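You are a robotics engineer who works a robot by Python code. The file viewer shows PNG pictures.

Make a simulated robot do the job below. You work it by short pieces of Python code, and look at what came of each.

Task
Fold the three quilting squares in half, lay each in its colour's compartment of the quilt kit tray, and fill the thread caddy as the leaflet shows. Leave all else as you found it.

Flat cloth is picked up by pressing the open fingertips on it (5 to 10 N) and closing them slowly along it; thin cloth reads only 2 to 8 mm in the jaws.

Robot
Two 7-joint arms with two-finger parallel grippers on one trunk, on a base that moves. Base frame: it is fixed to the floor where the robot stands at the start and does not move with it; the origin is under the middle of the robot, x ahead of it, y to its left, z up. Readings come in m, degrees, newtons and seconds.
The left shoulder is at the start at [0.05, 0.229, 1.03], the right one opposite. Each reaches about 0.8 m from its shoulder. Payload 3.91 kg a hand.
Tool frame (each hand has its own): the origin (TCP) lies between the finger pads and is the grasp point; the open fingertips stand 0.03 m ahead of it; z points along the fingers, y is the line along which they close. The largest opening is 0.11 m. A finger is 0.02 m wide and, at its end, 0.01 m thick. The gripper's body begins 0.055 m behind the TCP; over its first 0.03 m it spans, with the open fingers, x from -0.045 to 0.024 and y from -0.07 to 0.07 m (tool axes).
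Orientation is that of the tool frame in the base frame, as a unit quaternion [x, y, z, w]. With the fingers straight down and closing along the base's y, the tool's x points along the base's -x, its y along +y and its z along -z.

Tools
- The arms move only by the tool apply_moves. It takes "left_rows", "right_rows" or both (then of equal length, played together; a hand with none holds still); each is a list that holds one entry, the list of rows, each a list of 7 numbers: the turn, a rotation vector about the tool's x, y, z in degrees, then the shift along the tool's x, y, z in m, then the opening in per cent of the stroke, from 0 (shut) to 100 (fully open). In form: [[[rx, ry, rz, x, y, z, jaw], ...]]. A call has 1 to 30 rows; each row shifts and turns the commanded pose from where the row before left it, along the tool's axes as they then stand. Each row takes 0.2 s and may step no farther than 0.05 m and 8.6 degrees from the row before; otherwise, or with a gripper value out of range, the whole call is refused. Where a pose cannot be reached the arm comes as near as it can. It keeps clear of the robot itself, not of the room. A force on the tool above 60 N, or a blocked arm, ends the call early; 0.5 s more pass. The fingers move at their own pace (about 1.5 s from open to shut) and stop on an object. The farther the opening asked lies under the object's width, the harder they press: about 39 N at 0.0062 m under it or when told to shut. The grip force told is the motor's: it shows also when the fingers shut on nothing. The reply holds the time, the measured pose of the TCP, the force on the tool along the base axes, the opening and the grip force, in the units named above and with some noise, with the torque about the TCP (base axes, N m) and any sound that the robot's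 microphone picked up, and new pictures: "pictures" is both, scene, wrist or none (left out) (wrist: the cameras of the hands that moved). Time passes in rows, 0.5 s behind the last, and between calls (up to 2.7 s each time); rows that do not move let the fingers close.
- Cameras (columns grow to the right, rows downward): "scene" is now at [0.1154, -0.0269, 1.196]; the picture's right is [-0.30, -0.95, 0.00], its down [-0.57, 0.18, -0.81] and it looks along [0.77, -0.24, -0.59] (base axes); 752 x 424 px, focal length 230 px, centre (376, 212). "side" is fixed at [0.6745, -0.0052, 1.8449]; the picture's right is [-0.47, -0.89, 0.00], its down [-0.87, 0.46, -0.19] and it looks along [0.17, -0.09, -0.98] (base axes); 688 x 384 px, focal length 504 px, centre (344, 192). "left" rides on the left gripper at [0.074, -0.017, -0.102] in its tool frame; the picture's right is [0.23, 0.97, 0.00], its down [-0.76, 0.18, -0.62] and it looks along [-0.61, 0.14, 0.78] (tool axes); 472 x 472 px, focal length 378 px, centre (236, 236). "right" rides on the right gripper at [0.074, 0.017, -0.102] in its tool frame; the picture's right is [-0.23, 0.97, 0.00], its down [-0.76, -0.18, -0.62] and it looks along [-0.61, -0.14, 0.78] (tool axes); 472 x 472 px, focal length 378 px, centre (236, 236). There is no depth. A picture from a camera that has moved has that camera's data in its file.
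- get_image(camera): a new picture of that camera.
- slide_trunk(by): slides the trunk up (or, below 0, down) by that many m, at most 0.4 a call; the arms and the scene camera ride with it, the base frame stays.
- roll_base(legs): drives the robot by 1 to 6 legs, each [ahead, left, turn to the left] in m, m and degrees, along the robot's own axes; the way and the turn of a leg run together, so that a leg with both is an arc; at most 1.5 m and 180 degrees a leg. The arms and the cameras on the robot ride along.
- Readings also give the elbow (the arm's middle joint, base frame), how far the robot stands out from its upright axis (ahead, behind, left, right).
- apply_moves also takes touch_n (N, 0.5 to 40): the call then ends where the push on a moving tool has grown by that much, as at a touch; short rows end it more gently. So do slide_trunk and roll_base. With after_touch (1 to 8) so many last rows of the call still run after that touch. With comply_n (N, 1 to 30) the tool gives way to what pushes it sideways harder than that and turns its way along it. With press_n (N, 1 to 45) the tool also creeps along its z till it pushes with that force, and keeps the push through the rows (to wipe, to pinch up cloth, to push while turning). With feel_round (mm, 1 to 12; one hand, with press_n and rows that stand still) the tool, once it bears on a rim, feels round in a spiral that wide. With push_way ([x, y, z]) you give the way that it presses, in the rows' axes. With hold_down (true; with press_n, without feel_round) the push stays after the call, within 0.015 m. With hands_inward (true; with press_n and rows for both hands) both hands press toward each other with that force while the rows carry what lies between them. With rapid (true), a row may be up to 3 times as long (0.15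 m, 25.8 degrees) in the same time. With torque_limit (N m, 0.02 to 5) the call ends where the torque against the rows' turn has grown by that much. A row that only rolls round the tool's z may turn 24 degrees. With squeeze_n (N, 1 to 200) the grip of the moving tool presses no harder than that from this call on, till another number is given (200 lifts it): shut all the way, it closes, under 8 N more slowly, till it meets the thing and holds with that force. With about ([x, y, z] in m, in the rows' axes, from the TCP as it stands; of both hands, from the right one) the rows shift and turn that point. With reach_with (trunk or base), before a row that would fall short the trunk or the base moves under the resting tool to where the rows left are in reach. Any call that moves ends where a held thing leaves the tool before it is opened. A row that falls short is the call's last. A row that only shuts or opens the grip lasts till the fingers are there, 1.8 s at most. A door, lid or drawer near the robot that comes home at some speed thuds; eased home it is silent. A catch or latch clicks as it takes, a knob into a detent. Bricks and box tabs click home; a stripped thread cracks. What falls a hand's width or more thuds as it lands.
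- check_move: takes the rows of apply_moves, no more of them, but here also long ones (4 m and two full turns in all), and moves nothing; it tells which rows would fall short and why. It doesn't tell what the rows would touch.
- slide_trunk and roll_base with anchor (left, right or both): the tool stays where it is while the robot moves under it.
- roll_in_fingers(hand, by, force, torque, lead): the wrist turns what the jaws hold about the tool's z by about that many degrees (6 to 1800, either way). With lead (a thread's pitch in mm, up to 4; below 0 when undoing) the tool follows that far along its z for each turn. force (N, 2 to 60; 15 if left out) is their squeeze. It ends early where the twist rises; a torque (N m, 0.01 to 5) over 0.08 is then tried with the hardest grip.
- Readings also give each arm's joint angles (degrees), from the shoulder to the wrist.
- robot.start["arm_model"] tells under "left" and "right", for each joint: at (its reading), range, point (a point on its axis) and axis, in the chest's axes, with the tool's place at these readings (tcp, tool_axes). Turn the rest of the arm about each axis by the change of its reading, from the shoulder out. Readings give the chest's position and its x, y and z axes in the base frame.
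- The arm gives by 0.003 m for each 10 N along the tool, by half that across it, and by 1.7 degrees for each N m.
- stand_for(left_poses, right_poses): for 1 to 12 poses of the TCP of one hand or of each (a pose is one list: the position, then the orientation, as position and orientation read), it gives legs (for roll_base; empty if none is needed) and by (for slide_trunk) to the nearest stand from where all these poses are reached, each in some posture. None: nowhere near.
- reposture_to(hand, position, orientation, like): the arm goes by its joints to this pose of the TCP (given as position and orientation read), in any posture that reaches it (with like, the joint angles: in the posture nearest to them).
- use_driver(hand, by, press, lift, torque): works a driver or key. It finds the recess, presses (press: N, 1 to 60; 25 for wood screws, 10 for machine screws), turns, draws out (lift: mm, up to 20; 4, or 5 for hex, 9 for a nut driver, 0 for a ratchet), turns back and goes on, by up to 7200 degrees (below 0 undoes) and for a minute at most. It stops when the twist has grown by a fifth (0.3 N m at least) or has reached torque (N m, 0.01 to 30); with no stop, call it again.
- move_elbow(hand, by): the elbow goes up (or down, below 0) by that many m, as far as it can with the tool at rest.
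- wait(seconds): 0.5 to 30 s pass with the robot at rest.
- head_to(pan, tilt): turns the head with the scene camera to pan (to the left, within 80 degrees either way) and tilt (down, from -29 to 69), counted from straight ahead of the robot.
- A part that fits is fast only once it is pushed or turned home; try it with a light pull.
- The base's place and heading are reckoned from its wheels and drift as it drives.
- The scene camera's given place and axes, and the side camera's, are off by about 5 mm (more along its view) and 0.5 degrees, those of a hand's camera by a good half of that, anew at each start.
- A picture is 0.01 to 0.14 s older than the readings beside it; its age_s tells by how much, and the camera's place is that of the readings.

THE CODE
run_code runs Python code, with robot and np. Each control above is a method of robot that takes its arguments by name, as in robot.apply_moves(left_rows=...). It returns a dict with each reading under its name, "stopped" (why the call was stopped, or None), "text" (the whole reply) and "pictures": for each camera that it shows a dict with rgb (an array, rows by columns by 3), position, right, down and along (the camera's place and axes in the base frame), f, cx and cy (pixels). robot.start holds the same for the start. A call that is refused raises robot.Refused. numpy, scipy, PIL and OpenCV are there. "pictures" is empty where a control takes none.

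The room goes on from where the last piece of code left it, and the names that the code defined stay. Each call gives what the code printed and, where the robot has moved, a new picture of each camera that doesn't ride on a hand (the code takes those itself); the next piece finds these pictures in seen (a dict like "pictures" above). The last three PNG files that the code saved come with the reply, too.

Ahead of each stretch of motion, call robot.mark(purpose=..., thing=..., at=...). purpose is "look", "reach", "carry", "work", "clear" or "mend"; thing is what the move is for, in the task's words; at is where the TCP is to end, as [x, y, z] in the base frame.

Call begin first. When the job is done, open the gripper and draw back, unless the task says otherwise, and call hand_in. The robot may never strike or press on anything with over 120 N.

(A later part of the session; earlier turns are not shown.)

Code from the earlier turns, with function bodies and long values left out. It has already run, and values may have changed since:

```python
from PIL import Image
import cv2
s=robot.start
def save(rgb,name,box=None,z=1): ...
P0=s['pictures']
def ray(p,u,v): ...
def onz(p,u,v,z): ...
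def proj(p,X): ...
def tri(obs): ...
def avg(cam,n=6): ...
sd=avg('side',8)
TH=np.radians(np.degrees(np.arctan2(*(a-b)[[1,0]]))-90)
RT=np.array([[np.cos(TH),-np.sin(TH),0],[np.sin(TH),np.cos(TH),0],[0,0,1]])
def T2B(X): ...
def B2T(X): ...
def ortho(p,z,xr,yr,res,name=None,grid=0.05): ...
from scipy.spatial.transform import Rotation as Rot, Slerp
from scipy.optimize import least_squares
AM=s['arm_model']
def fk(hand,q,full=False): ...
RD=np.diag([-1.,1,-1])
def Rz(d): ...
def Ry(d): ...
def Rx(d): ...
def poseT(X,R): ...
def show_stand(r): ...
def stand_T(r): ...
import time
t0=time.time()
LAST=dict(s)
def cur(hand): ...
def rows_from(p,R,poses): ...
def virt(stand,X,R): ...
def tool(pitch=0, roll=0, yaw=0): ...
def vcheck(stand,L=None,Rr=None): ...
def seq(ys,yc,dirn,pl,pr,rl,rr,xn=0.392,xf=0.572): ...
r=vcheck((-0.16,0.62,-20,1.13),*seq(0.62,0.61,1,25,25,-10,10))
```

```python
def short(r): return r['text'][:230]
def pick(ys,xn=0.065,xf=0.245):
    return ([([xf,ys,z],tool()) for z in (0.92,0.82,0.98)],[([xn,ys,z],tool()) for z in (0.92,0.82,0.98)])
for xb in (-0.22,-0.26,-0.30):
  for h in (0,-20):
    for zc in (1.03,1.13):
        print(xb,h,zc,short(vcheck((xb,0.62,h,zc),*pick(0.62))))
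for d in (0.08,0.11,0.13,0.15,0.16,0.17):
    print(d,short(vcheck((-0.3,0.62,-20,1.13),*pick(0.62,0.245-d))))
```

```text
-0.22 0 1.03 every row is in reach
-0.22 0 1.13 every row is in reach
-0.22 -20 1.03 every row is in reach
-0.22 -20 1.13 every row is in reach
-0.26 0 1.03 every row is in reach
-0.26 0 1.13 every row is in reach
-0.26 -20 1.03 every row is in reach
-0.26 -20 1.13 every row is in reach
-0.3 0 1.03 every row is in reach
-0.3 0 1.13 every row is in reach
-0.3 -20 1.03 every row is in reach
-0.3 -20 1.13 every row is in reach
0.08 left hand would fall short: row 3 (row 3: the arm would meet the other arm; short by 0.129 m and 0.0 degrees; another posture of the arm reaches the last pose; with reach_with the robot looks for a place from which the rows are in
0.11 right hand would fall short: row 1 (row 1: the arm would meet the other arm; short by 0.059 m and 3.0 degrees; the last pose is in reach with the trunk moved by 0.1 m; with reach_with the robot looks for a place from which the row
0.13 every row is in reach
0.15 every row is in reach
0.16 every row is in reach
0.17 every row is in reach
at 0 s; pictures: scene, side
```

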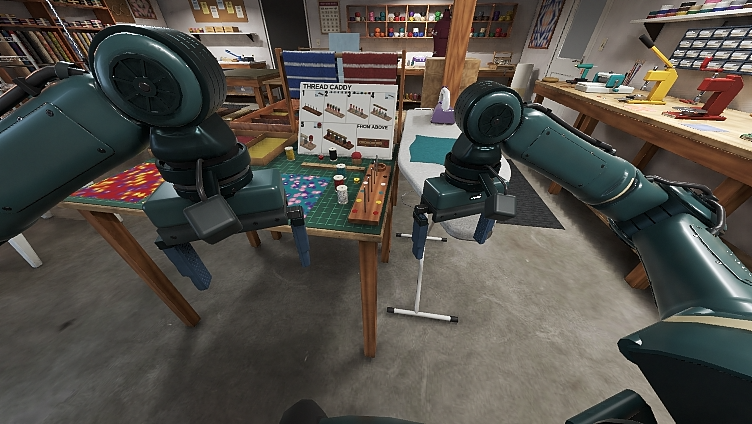

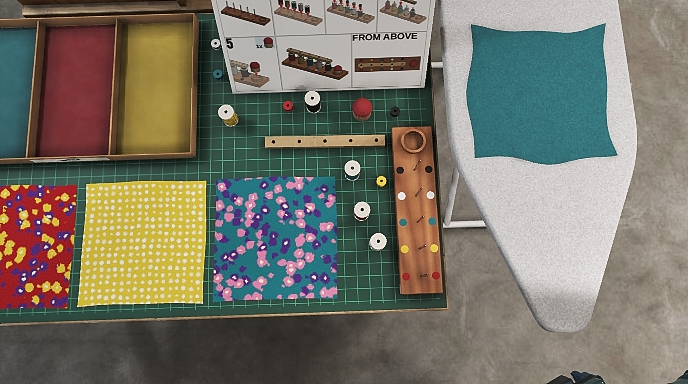

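```python
def place(yc,dirn,pl,pr,rl,rr,xn=0.395,xf=0.565,ystart=None):
    y0=yc-dirn*0.065; y1=yc+dirn*0.065
    W=[(y0,0.98),(y0,0.93),(yc,0.90),(y1,0.835)]
    ys=ystart or yc
    L=[([0.245,ys,0.98],tool())]+[([xf,y,z],tool(pl,rl)) for y,z in W]
    R=[([0.075,ys,0.98],tool())]+[([xn,y,z],tool(pr,rr)) for y,z in W]
    return L,R
def sh2(r):
    import re
    return ' | '.join(k[:5]+':'+v[:95] for k,v in r.items() if 'short' in k) or 'ok'
for xb in (-0.22,-0.19):
  for h in (-10,-20):
    for p in (15,25,35):
        print(xb,h,p,sh2(vcheck((xb,0.62,h,1.08),*place(0.61,1,p,p,-10,10))))
print('teal')
for yb in (0.72,0.76):
  for h in (-10,0,10):
    for p in (25,35):
        print(yb,h,p,sh2(vcheck((-0.17,yb,h,1.08),*place(0.94,-1,p,p,0,25,ystart=0.8))))
```

```text
-0.22 -10 15 left :row 2, 3, 4, 5 (row 2: the arm is stretched; short by 0.114 m and 6.0 degrees; no clear posture | right:row 3, 4, 5 (row 3: the arm would meet the other arm; short by 0.028 m and 0.0 degrees; no clea
-0.22 -10 25 left :row 2, 3, 4, 5 (row 2: the arm is stretched; short by 0.086 m and 7.0 degrees; no clear posture | right:row 3, 4 (row 3: the arm would meet the other arm; short by 0.008 m and 0.0 degrees; another po
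-0.22 -10 35 left :row 2, 3, 4 (row 2: the arm is stretched; short by 0.053 m and 6.0 degrees; another posture of 
-0.22 -20 15 left :row 2, 3, 4, 5 (row 2: the arm is stretched; short by 0.062 m and 4.0 degrees; no clear posture | right:row 2, 4, 5 (row 2: joint 2 at its end (1 is at the shoulder); short by 0.006 m and 0.0 degrees
-0.22 -20 25 left :row 2, 3, 4 (row 2: the arm is stretched; short by 0.03 m and 2.0 degrees; another posture of t | right:row 5 (row 5: joint 2 at its end (1 is at the shoulder); short by 0.083 m and 0.0 degrees; no c
-0.22 -20 35 right:row 5 (row 5: joint 2 at its end (1 is at the shoulder); short by 0.036 m and 0.0 degrees; no c
-0.19 -10 15 left :row 2, 3, 4, 5 (row 2: the arm is stretched; short by 0.079 m and 5.0 degrees; no clear posture | right:row 3, 4, 5 (row 3: the arm would meet the other arm; short by 0.021 m and 0.0 degrees; another
-0.19 -10 25 left :row 2, 3, 4 (row 2: the arm is stretched; short by 0.047 m and 4.0 degrees; another posture of 
-0.19 -10 35 left :row 2, 3 (row 2: the arm is stretched; short by 0.011 m and 1.0 degrees; another posture of the
-0.19 -20 15 left :row 2, 3, 4 (row 2: the arm is stretched; short by 0.029 m and 2.0 degrees; another posture of  | right:row 5 (row 5: joint 2 at its end (1 is at the shoulder); short by 0.08 m and 0.0 degrees; no cl
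-0.19 -20 25 right:row 5 (row 5: joint 2 at its end (1 is at the shoulder); short by 0.027 m and 0.0 degrees; no c
-0.19 -20 35 ok
teal
0.72 -10 25 right:row 1, 2, 3, 4, 5 (row 1: the arm would meet the robot's body; short by 0.045 m and 1.0 degrees
0.72 -10 35 right:row 1, 2, 3, 4 (row 1: the arm would meet the robot's body; short by 0.045 m and 1.0 degrees; a
0.72 0 25 left :row 3, 4, 5 (row 3: the arm would meet the other arm; short by 0.047 m and 0.0 degrees; another | right:row 2, 3, 4 (row 2: joint 2 at its end (1 is at the shoulder); short by 0.062 m and 5.0 degrees
0.72 0 35 right:row 2, 3, 4 (row 2: joint 2 at its end (1 is at the shoulder); short by 0.052 m and 5.0 degrees
0.72 10 25 left :row 2, 3, 4, 5 (row 2: the arm would meet the other arm; short by 0.062 m and 4.0 degrees; no c | right:row 2 (row 2: the arm would meet the other arm; short by 0.059 m and 5.0 degrees; another postu
0.72 10 35 left :row 2, 3, 4, 5 (row 2: the arm is stretched; short by 0.025 m and 2.0 degrees; no clear posture | right:row 2, 3 (row 2: the arm would meet the other arm; short by 0.013 m and 1.0 degrees; another po
0.76 -10 25 right:row 1, 2, 3, 4 (row 1: the arm would meet the robot's body; short by 0.026 m and 1.0 degrees; a
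0.76 -10 35 right:row 1, 2, 3, 4 (row 1: the arm would meet the robot's body; short by 0.026 m and 1.0 degrees; a
0.76 0 25 left :row 5 (row 5: the arm is stretched; short by 0.029 m and 0.0 degrees; no clear posture reaches  | right:row 2, 3 (row 2: joint 2 at its end (1 is at the shoulder); short by 0.005 m and 0.0 degrees; a
0.76 0 35 ok
0.76 10 25 left :row 2, 3, 4, 5 (row 2: the arm is stretched; short by 0.06 m and 4.0 degrees; no clear posture  | right:row 2, 3 (row 2: the arm would meet the other arm; short by 0.052 m and 4.0 degrees; another po
0.76 10 35 left :row 2, 3, 4, 5 (row 2: the arm is stretched; short by 0.012 m and 1.0 degrees; no clear posture | right:row 2 (row 2: the arm would meet the other arm; short by 0.024 m and 3.0 degrees; another postu
at 0 s; pictures: scene, side
```

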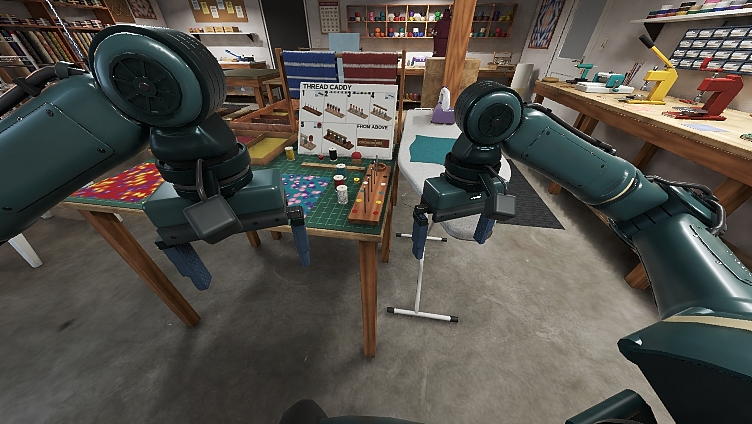

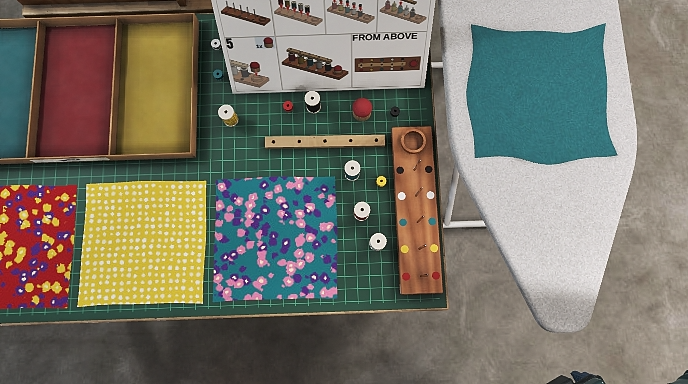

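```python
def upd(r):
    for k,v in r.items():
        if k not in('pictures','text'): LAST[k]=v
    return r
def baseT():
    x,y,h=LAST['robot x, y, heading']; p=B2T([x,y,0]); return np.array([p[0],p[1],h-np.degrees(TH)])
def leg_to(fr,to):
    d=Rz(-fr[2])[:2,:2]@(np.array(to[:2])-fr[:2]); th=np.radians(to[2]-fr[2])
    u=Rz(-np.degrees(th)/2)[:2,:2]@d/np.sinc(th/2/np.pi)
    return [float(u[0]),float(u[1]),float(np.degrees(th))]
def drive(*tos,**kw):
    fr=baseT(); legs=[]
    for t in tos: legs.append(leg_to(fr,t)); fr=np.array(t,float)
    r=upd(robot.roll_base(legs=legs,**kw)); print('drive',np.round(legs,3),r['stopped'],baseT()); return r
def mark(p,t,X): robot.mark(purpose=p,thing=t,at=[float(v) for v in T2B(X)])
for xb in (-0.26,-0.30):
    print(sh2(vcheck((xb,0.62,-20,1.08),[([0.24,0.62,z],tool(22)) for z in (0.92,0.82,0.98)],[([0.07,0.62,z],tool(22)) for z in (0.92,0.82,0.98)])))
mark('reach','yellow quilting square',[0.24,0.62,0.82])
r=drive((-0.31,0.62,-20))
print(r['text'])
r=upd(robot.head_to(pan=25,tilt=48))
```

```text
ok
ok
drive [[  0.3     0.706 -45.493]] None [ -0.3129   0.6188 -19.907 ]
t: 6.4
left_position: [0.8237, 0.3157, 0.9921]
left_orientation: [0.385, 0.923, 0.001, 0.0]
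left_ft_force: [0.3, 1.4, -0.1]
left_moment: [-0.02, 0.0, -0.01]
left_finger_gap: 0.1098
left_grip_force: 0.1
left_joint angles: [92.1, 23.2, -62.5, 112.7, 103.7, -115.2, 93.1]
left_elbow: [1.0126, 0.5083, 1.0479]
right_position: [0.6134, 0.1093, 0.9478]
right_orientation: [0.385, 0.923, 0.0, 0.0]
right_ft_force: [-0.3, 0.2, -0.3]
right_moment: [-0.03, -0.01, 0.02]
right_finger_gap: 0.1101
right_grip_force: 0.1
right_joint angles: [79.7, 55.9, -54.6, 125.1, 101.3, -115.2, 69.9]
right_elbow: [0.3609, 0.0155, 1.0079]
trunk travel left (down, up): [-0.25, 0.253]
robot x, y, heading: [0.5329, 0.5188, -45.6]
stands out: [0.405, 0.295, 0.401, 0.546]
chest position: [0.5335, 0.5162, 1.0291]
chest axes: [[0.7027, -0.7115, 0.0001], [0.7115, 0.7027, -0.0004], [0.0003, 0.0003, 1.0]]
head pan, tilt: [-17.3, 36.3]
cut short: leg 1
at 8 s; pictures: scene, side
```

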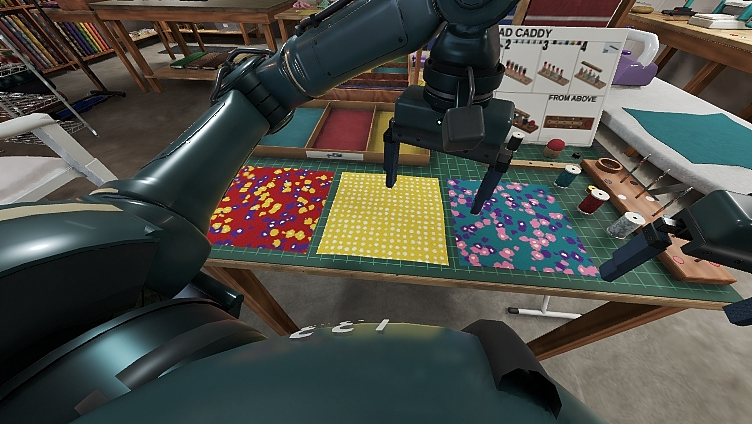

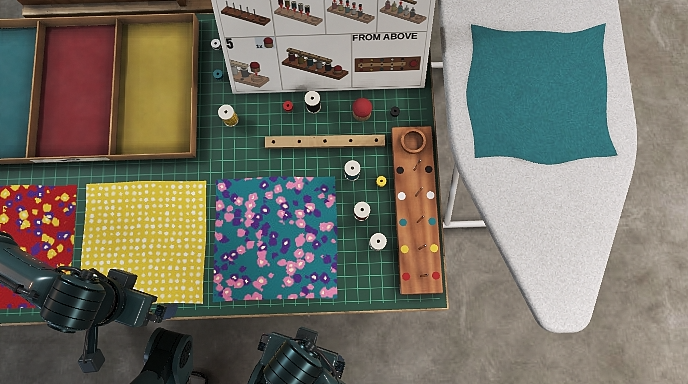

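```python
sd0=sd
sc=avg('scene',6); pl=avg('left',3); pr=avg('right',3)
save(sc['rgb'],'a.png',(150,20,752,380),2.5)
ortho(sc,0.79,(-0.15,0.8),(-0.1,1.3),0.001,'b.png')
save(np.hstack([pl['rgb'],pr['rgb']]),'c.png',None,1.6)
```

```text
at 8 s; pictures: a.png, b.png, c.png
```

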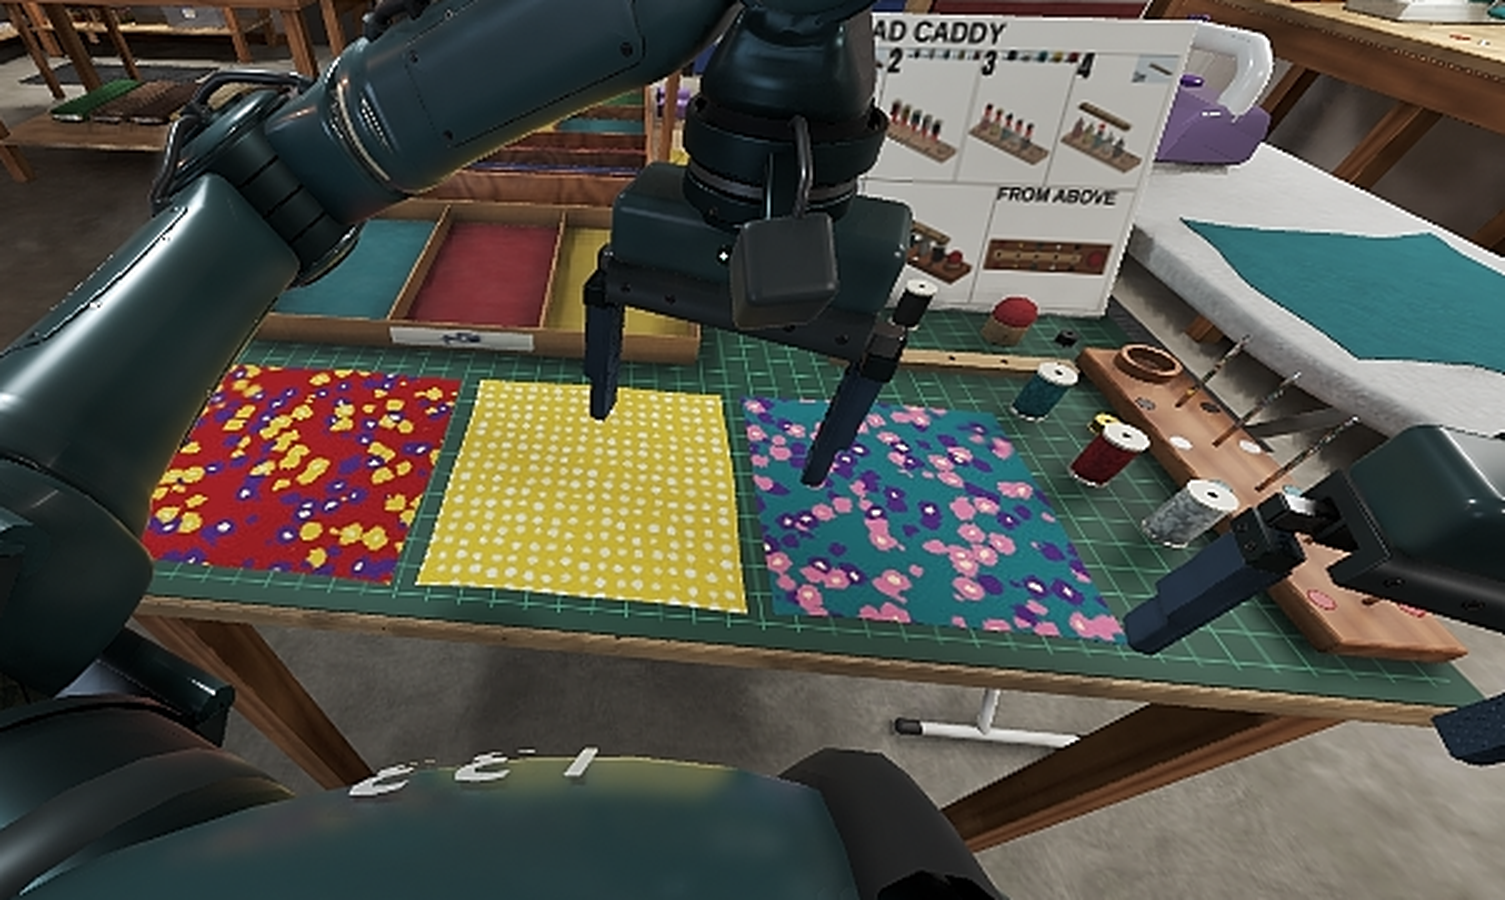

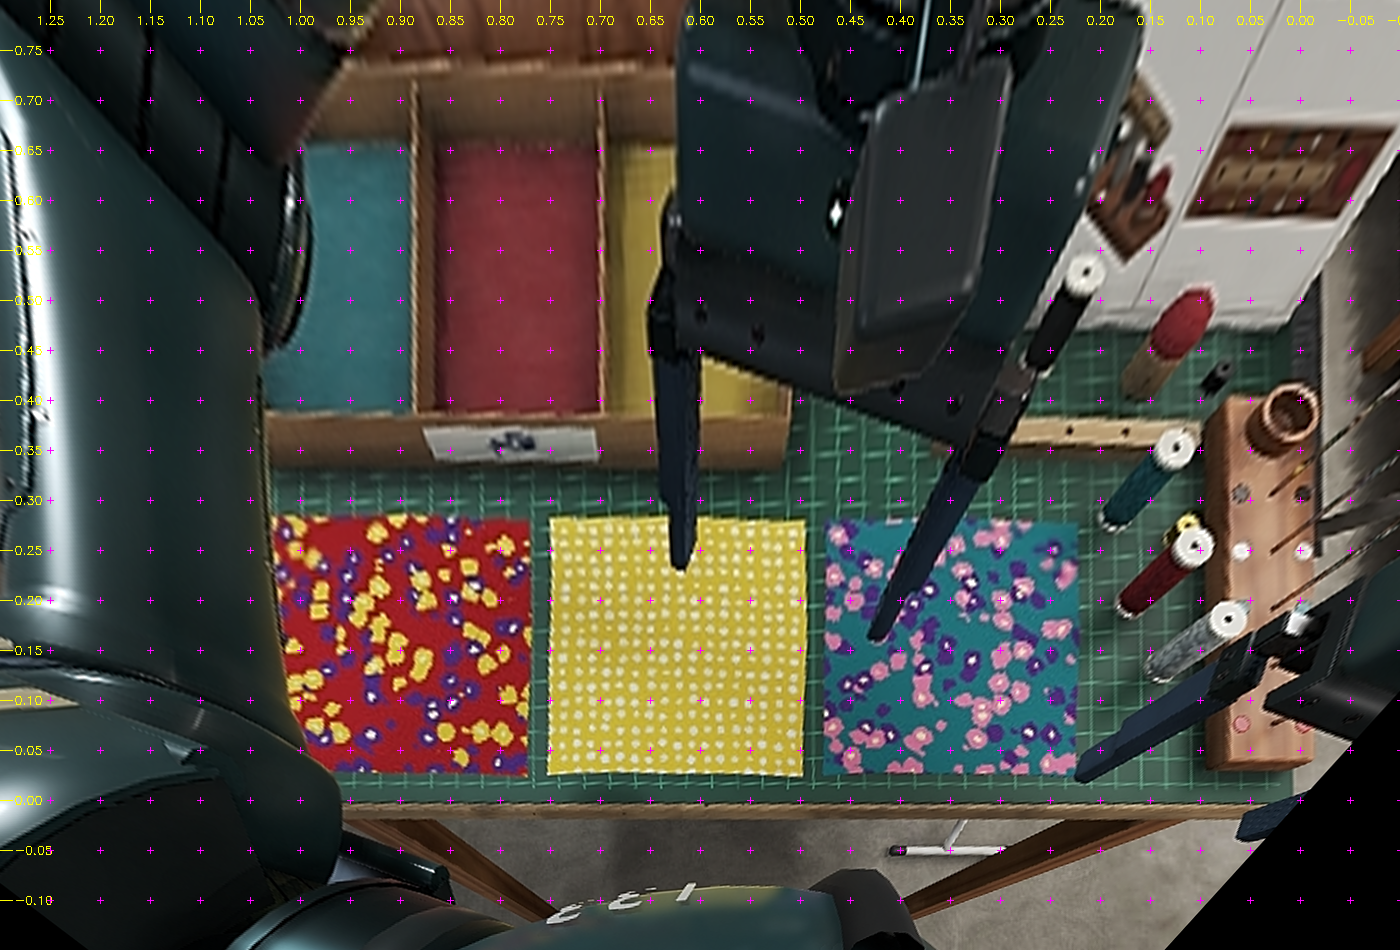

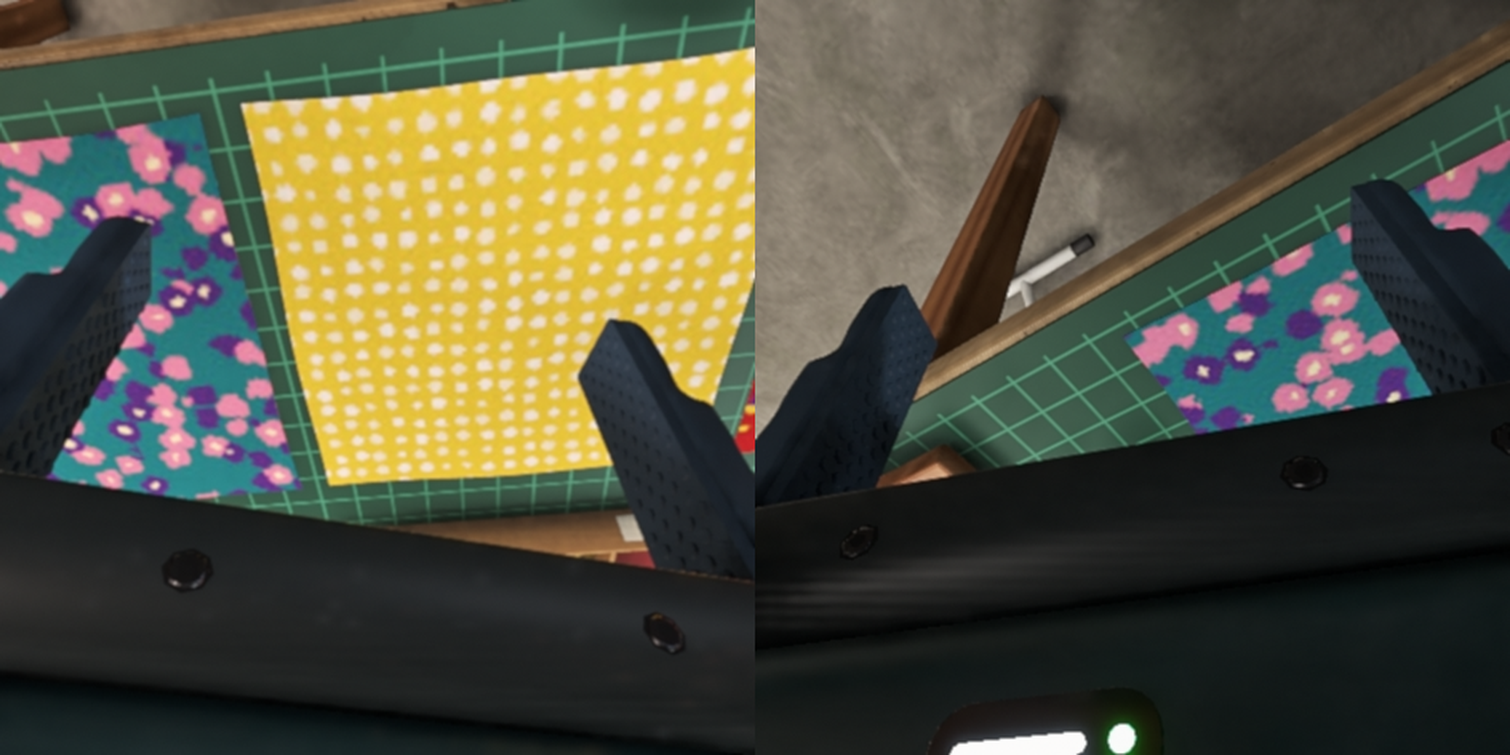

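```python
def TX(p,u,v,z): return B2T(onz(p,u,v,z))
ortho(pl,0.79,(-0.03,0.36),(0.38,0.8),0.0004,'a.png')
ortho(sd0,0.79,(-0.03,0.36),(0.38,0.8),0.0004,'b.png')
ortho(sd0,0.825,(0.3,0.72),(0.4,1.0),0.0005,'c.png')
print(B2T(sc['position']),B2T(sd0['position']))
```

```text
[-0.2034  0.6144  1.1786] [0.0419 0.208  1.8449]
at 8 s; pictures: a.png, b.png, c.png
```

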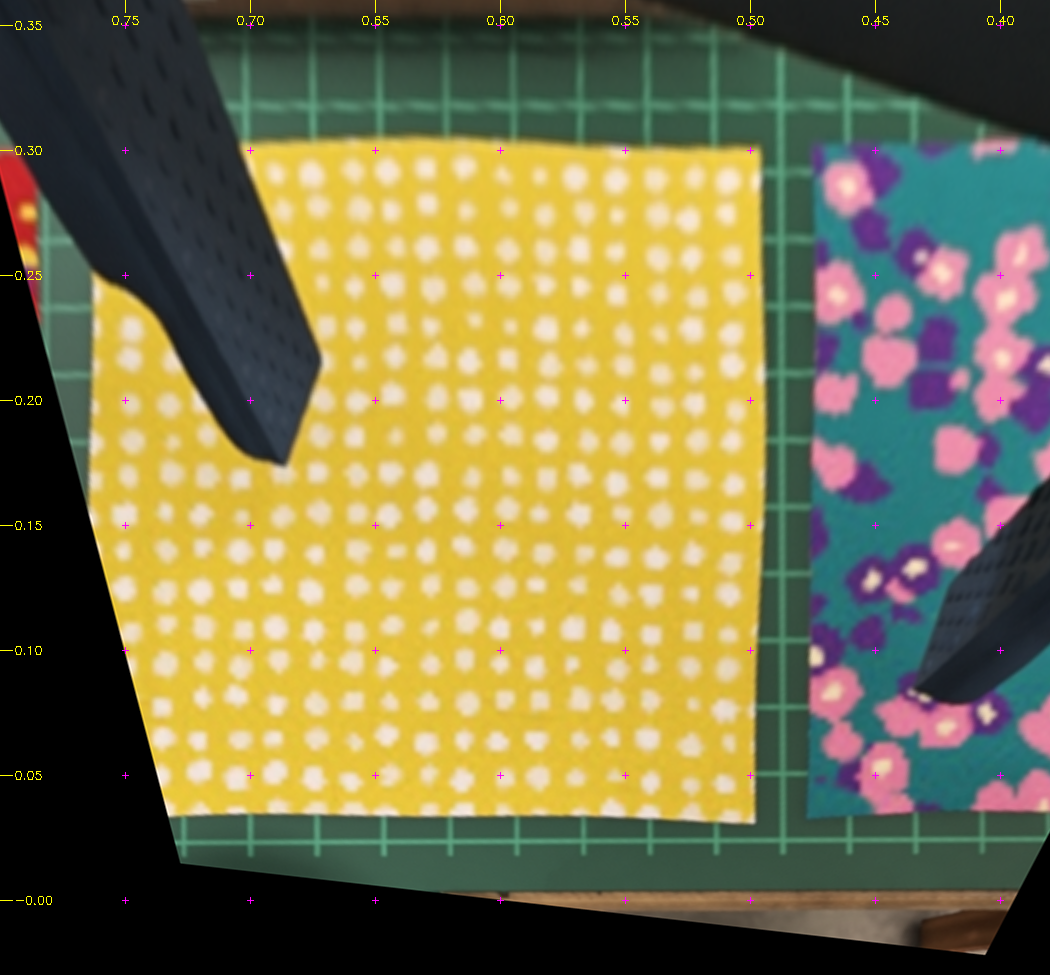

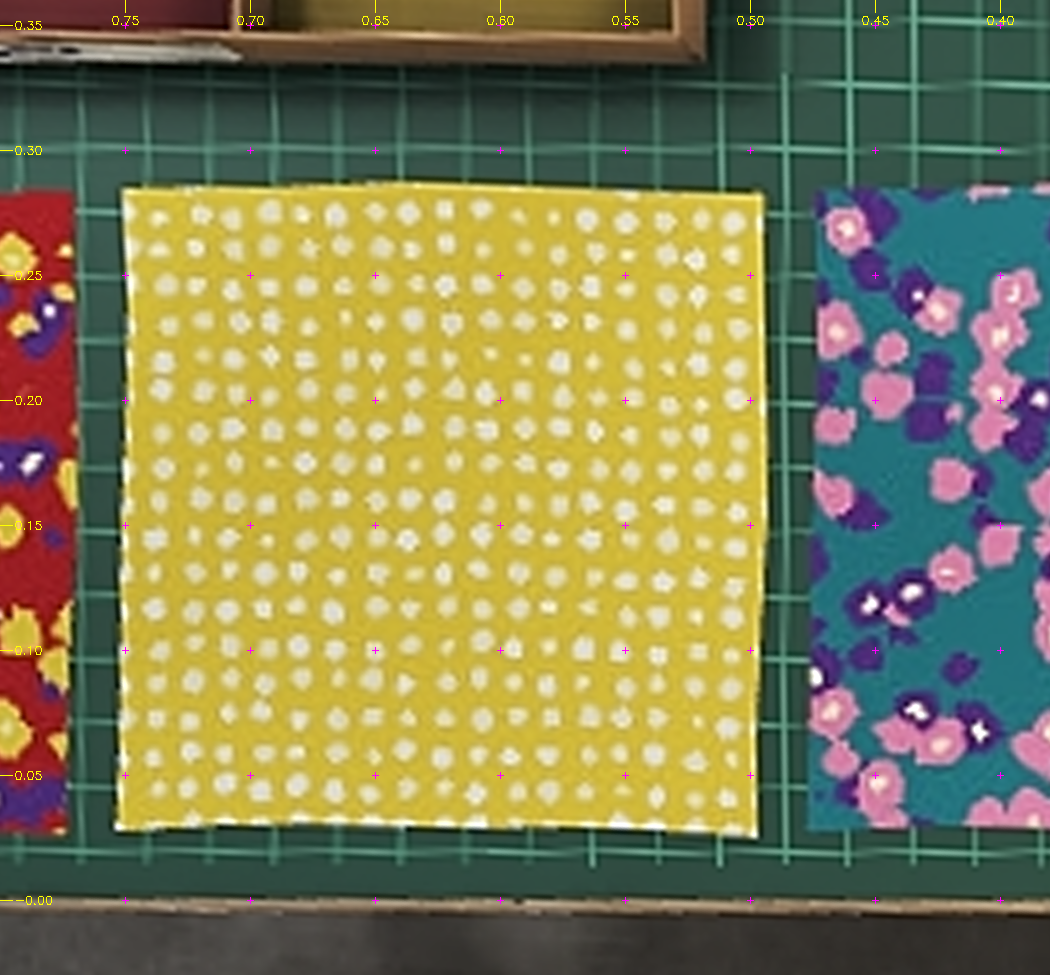

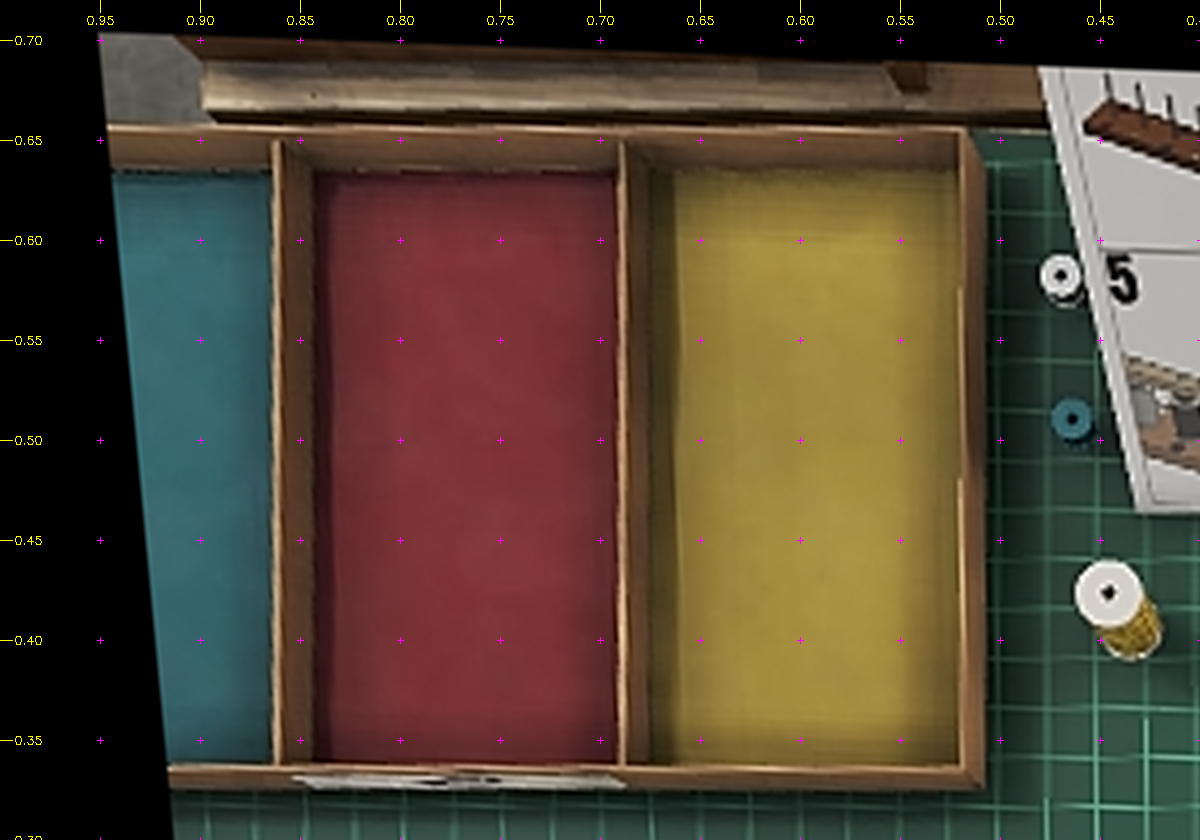

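```python
from scipy.ndimage import map_coordinates, gaussian_filter
ZM=0.811; G=0.025; GX0=0.020; GY0=0.005
def camT(p):
    R=np.stack([p['right'],p['down'],p['along']],1); u,_,vt=np.linalg.svd(R); R=u@vt
    return dict(R=RT.T@R,t=B2T(p['position']),f=p['f'],cx=p['cx'],cy=p['cy'],rgb=p['rgb'])
def pj(c,X):
    W=(np.asarray(X,float)-c['t'])@c['R']; w=np.maximum(W[...,2],1e-6)
    return np.stack([c['cx']+c['f']*W[...,0]/w,c['cy']+c['f']*W[...,1]/w],-1)
def rayc(c,u,v):
    d=c['R']@np.array([(u-c['cx'])/c['f'],(v-c['cy'])/c['f'],1]); return d/np.linalg.norm(d)
def bp(c,u,v,z):
    d=rayc(c,u,v); return c['t']+d*(z-c['t'][2])/d[2]
def samp(img,uv,order=1):
    return map_coordinates(img,[uv[...,1]-0.5,uv[...,0]-0.5],order=order,mode='constant',cval=0)
def pert(c,x):
    d=dict(c); d['R']=c['R']@Rot.from_rotvec(x[3:6]).as_matrix(); d['t']=c['t']+x[:3]; return d
_P=[];_N=[]
for i in range(0,25):
    for j in range(1,41):
        for fr in (0.3,0.7):
            _P.append([GX0+G*i,GY0+G*(j+fr),0]);_N.append([1,0,0])
            _P.append([GX0+G*(i+fr),GY0+G*j,0]);_N.append([0,1,0])
_P=np.array(_P,float);_N=np.array(_N,float)
def grid_obs(c,rng):
    P=_P+[0,0,ZM]; H,W=c['rgb'].shape[:2]
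    uv=pj(c,P); ok=(uv[:,0]>4)&(uv[:,0]<W-4)&(uv[:,1]>4)&(uv[:,1]<H-4)
    P=P[ok];N=_N[ok]; Tn=N[:,[1,0,2]]
    ss=np.arange(-0.0125,0.01251,0.00025)
    rgb=c['rgb'].astype(float)
    prof=np.zeros((len(P),len(ss),3))
    for a in (-0.002,0,0.002):
        uv=pj(c,P[:,None]+N[:,None]*ss[None,:,None]+a*Tn[:,None])
        for k in range(3): prof[...,k]+=samp(rgb[...,k],uv)/3
    from scipy.ndimage import gaussian_filter1d as gf
    g=gf(prof[...,1],3,axis=1)-gf(prof[...,1],10,axis=1)
    g2=np.where(np.abs(ss)[None]<=rng,g,-99); k=np.clip(g2.argmax(1),17,len(ss)-18); ii=np.arange(len(P))
    a,b,cc=g[ii,k-1],g[ii,k],g[ii,k+1]; sub=np.clip(0.5*(a-cc)/np.minimum(a-2*b+cc,-1e-6),-1,1)
    isg=lambda q:(q[:,1]>q[:,0]*1.15+2)&(q[:,1]>q[:,2]*1.04)&(q[:,1]>25)
    L,Rr,M=prof[ii,k-16],prof[ii,k+16],prof[ii,k]
    good=isg(L)&isg(Rr)&isg(M)&(b>3)&(b>=a)&(b>=cc)&(np.abs(L[:,1]-Rr[:,1])<0.45*(M[:,1]-0.5*(L[:,1]+Rr[:,1])))
    off=ss[k]+sub*0.00025
    return P[good],N[good],pj(c,(P+N*off[:,None])[good])
def grid_res(c,P,N,uv):
    a=pj(c,P); b=pj(c,P+0.002*N[:,[1,0,2]]); t=b-a; t/=np.linalg.norm(t,axis=1)[:,None]
    e=uv-a; return e[:,0]*t[:,1]-e[:,1]*t[:,0]
def fit_grid(c0,sp=0.01,sr=0.02,verbose=True):
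    x=np.zeros(6)
    for rng in (0.008,0.005,0.003,0.002):
        c=pert(c0,x); ob=grid_obs(c,rng)
        if len(ob[0])<8: print('few');return c0
        f=lambda x:np.r_[grid_res(pert(c0,x),*ob)/0.5,x[:3]/sp,x[3:]/sr]
        x=least_squares(f,x,loss='soft_l1',x_scale=0.001).x
    c=pert(c0,x); c['ob']=ob
    if verbose: print('n',len(ob[0]),'med px',np.median(np.abs(grid_res(c,*ob))).round(2),'dt mm',(x[:3]*1e3).round(1),'dr deg',np.degrees(x[3:]).round(2))
    return c
def orth(c,z,xr,yr,res,name=None,grid=0.05,pts=()):
    xs=np.arange(xr[1],xr[0],-res); ys=np.arange(yr[1],yr[0],-res)
    X,Y=np.meshgrid(xs,ys,indexing='ij')
    uv=pj(c,np.stack([X,Y,np.full_like(X,z)],-1))
    im=cv2.remap(c['rgb'],np.clip(uv[...,0]-0.5,-99,9999).astype(np.float32),np.clip(uv[...,1]-0.5,-99,9999).astype(np.float32),cv2.INTER_CUBIC)
    g=im.copy()
    if grid:
        fm='%.2f' if grid>=0.01 else '%.3f'
        for x in np.arange(np.ceil(xr[0]/grid)*grid,xr[1],grid):
            r=int(round((xr[1]-x)/res)); cv2.putText(g,fm%x,(2,r+4),0,0.4,(255,255,0),1)
            for y in np.arange(np.ceil(yr[0]/grid)*grid,yr[1],grid):
                cc=int(round((yr[1]-y)/res)); cv2.drawMarker(g,(cc,r),(255,0,255),0,6,1)
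        for y in np.arange(np.ceil(yr[0]/grid)*grid,yr[1],grid):
            cc=int(round((yr[1]-y)/res)); cv2.putText(g,fm%y,(cc-14,12),0,0.4,(255,255,0),1)
    for q in pts:
        ce=(int(round((yr[1]-q[1])/res)),int(round((xr[1]-q[0])/res)))
        cv2.circle(g,ce,int(round((q[2] if len(q)>2 else 0.002)/res)),(0,255,255),1)
    if name: Image.fromarray(g).save(name)
    return g
CS=fit_grid(camT(sd0),0.02,0.02)
c1=fit_grid(camT(sc)); c2=fit_grid(camT(pl)); c3=fit_grid(camT(pr))
c4=fit_grid(camT(P0['scene']))
orth(CS,ZM,(-0.05,0.7),(-0.05,1.0),0.0008,'a.png')
orth(c1,ZM,(-0.05,0.7),(-0.05,1.1),0.0008,'b.png')
```

```text
n 754 med px 0.2 dt mm [ 3.4 -0.6 -2. ] dr deg [-0.15 -0.03 -0.1 ]
n 199 med px 0.2 dt mm [-16.5 -15.  -12.8] dr deg [ 1.98 -0.78 -0.4 ]
n 62 med px 0.02 dt mm [ 1.2 -0.   2.7] dr deg [ 0.22 -0.29  0.1 ]
n 17 med px 0.03 dt mm [-16.8   0.    9.3] dr deg [-0.42 -0.16  0.19]
n 152 med px 0.1 dt mm [-11.7 -20.5  11.4] dr deg [ 0.13  0.02 -0.45]
at 8 s; pictures: a.png, b.png
```

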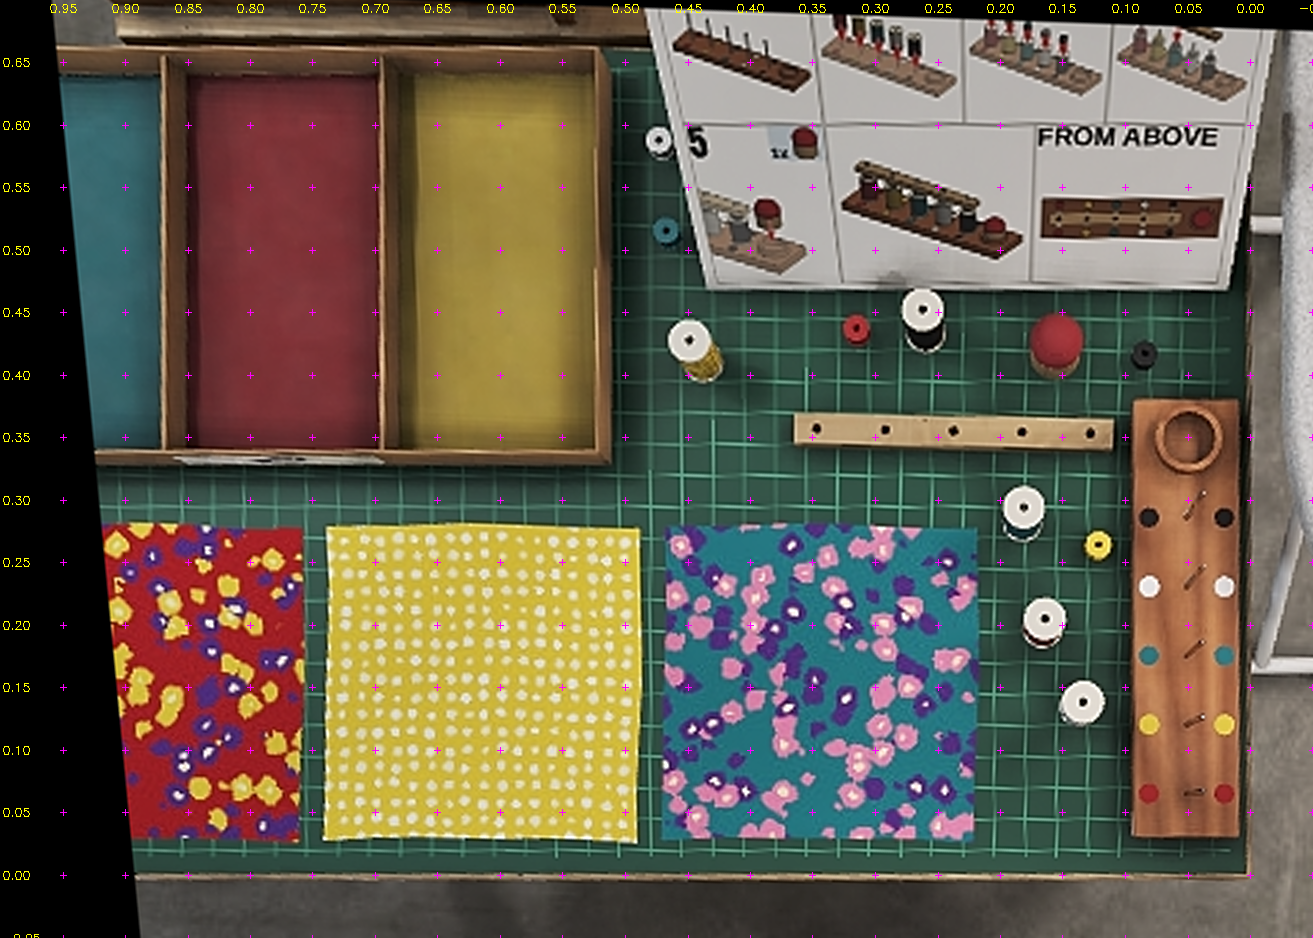

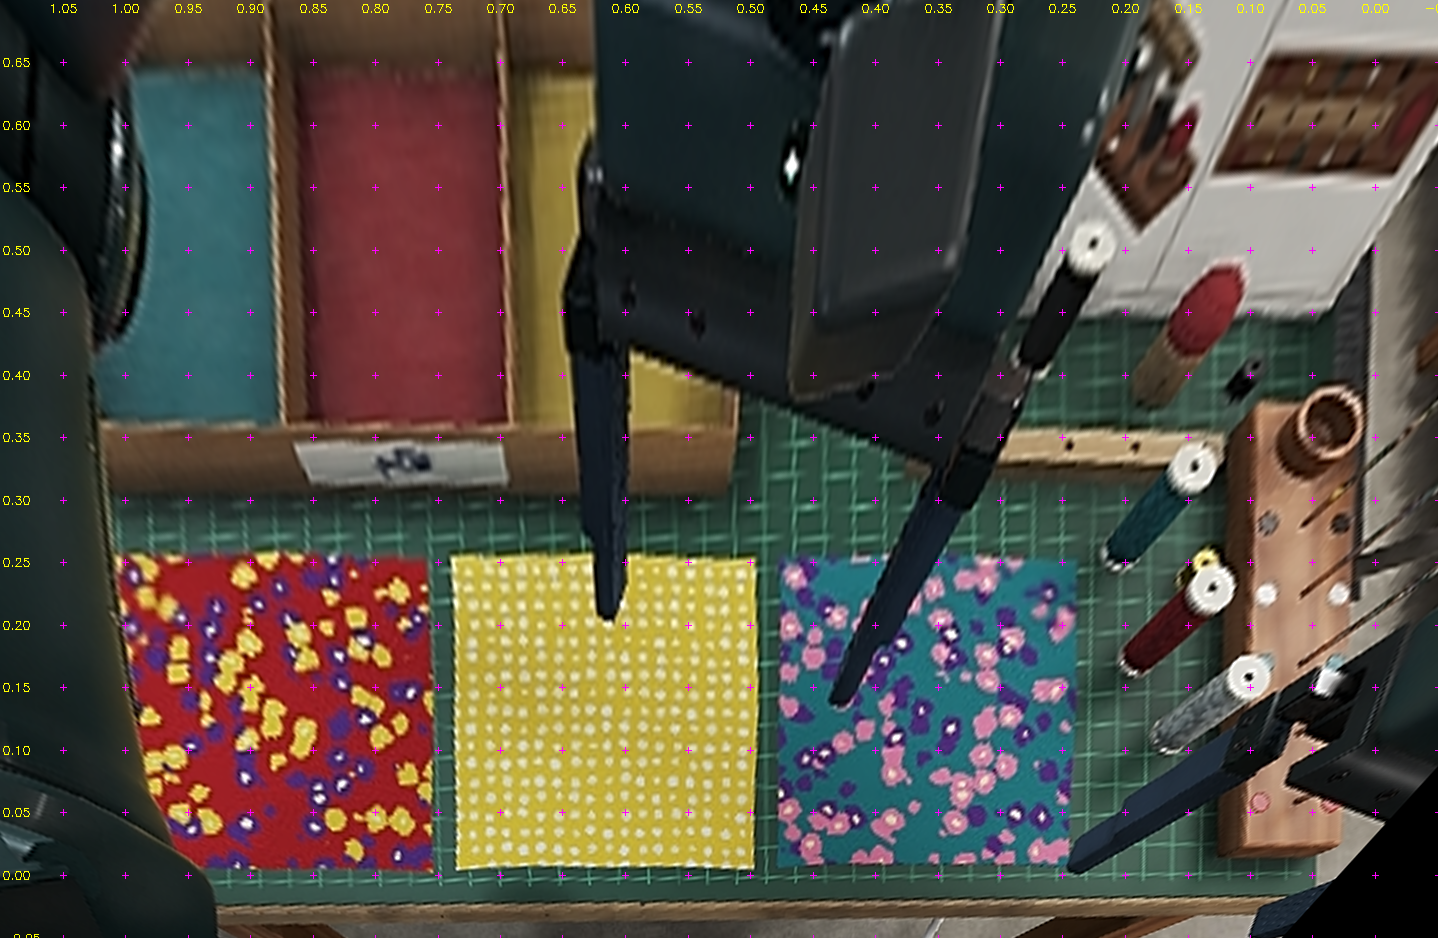

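```python
def fit_pts(c0,X,uv,sp=0.02,sr=0.02):
    X=np.array(X,float);uv=np.array(uv,float)
    f=lambda x:np.r_[(pj(pert(c0,x),X)-uv).ravel(),x[:3]/sp,x[3:]/sr]
    x=least_squares(f,np.zeros(6),x_scale=0.001).x; print(np.round(f(x)[:-6],1)); return pert(c0,x)
def diffc(c0,c): 
    return (c['t']-c0['t'])*1e3, Rot.from_matrix(c0['R'].T@c['R']).as_rotvec(degrees=True)
Xc=[(0.026,0.491,ZM+.002),(0.029,0.741,ZM+.002),(0.278,0.739,ZM+.002),(0.276,0.489,ZM+.002),(0.277,0.218,ZM+.002)]
uvc=np.array([(747,612),(416,583),(481,380),(721,395),(992,414)])/2.5+[150,20]
c1=fit_grid(fit_pts(camT(sc),Xc,uvc),0.03,0.03); print(diffc(camT(sc),c1), camT(sc)['R'].T@diffc(camT(sc),c1)[0])
c=camT(pr); c['t']=c['t']+[-0.000,0,0.003]
print(bp(c,(1127-755)/1.6,338/1.6,ZM+0.002))
def tric(obs):
    A=np.zeros((3,3));b=np.zeros(3)
    for c,u,v in obs:
        d=rayc(c,u,v);M=np.eye(3)-np.outer(d,d);A+=M;b+=M@c['t']
    X=np.linalg.solve(A,b)
    return X,[np.round(pj(c,X)-[u,v],1) for c,u,v in obs]
orth(c1,ZM+0.037,(0.28,0.72),(0.45,1.1),0.0005,'a.png')
orth(CS,ZM+0.037,(0.28,0.72),(0.45,1.1),0.0005,'b.png')
orth(c1,ZM,(-0.05,0.7),(-0.05,1.1),0.0008,'c.png')
```

```text
[ 0.2  0.3  0.2 -0.5 -0.2 -0.  -0.4  0.6  0.2 -0.4]
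n 472 med px 0.14 dt mm [ 1.8 -0.8 -0.3] dr deg [-0.11 -0.07  0.08]
(array([ 6.6809, -6.4482, 14.3123]), array([-0.0086,  0.3108, -0.1345])) [  7.0372 -14.0867  -6.5649]
[0.014  0.2311 0.813 ]
at 8 s; pictures: a.png, b.png, c.png
```

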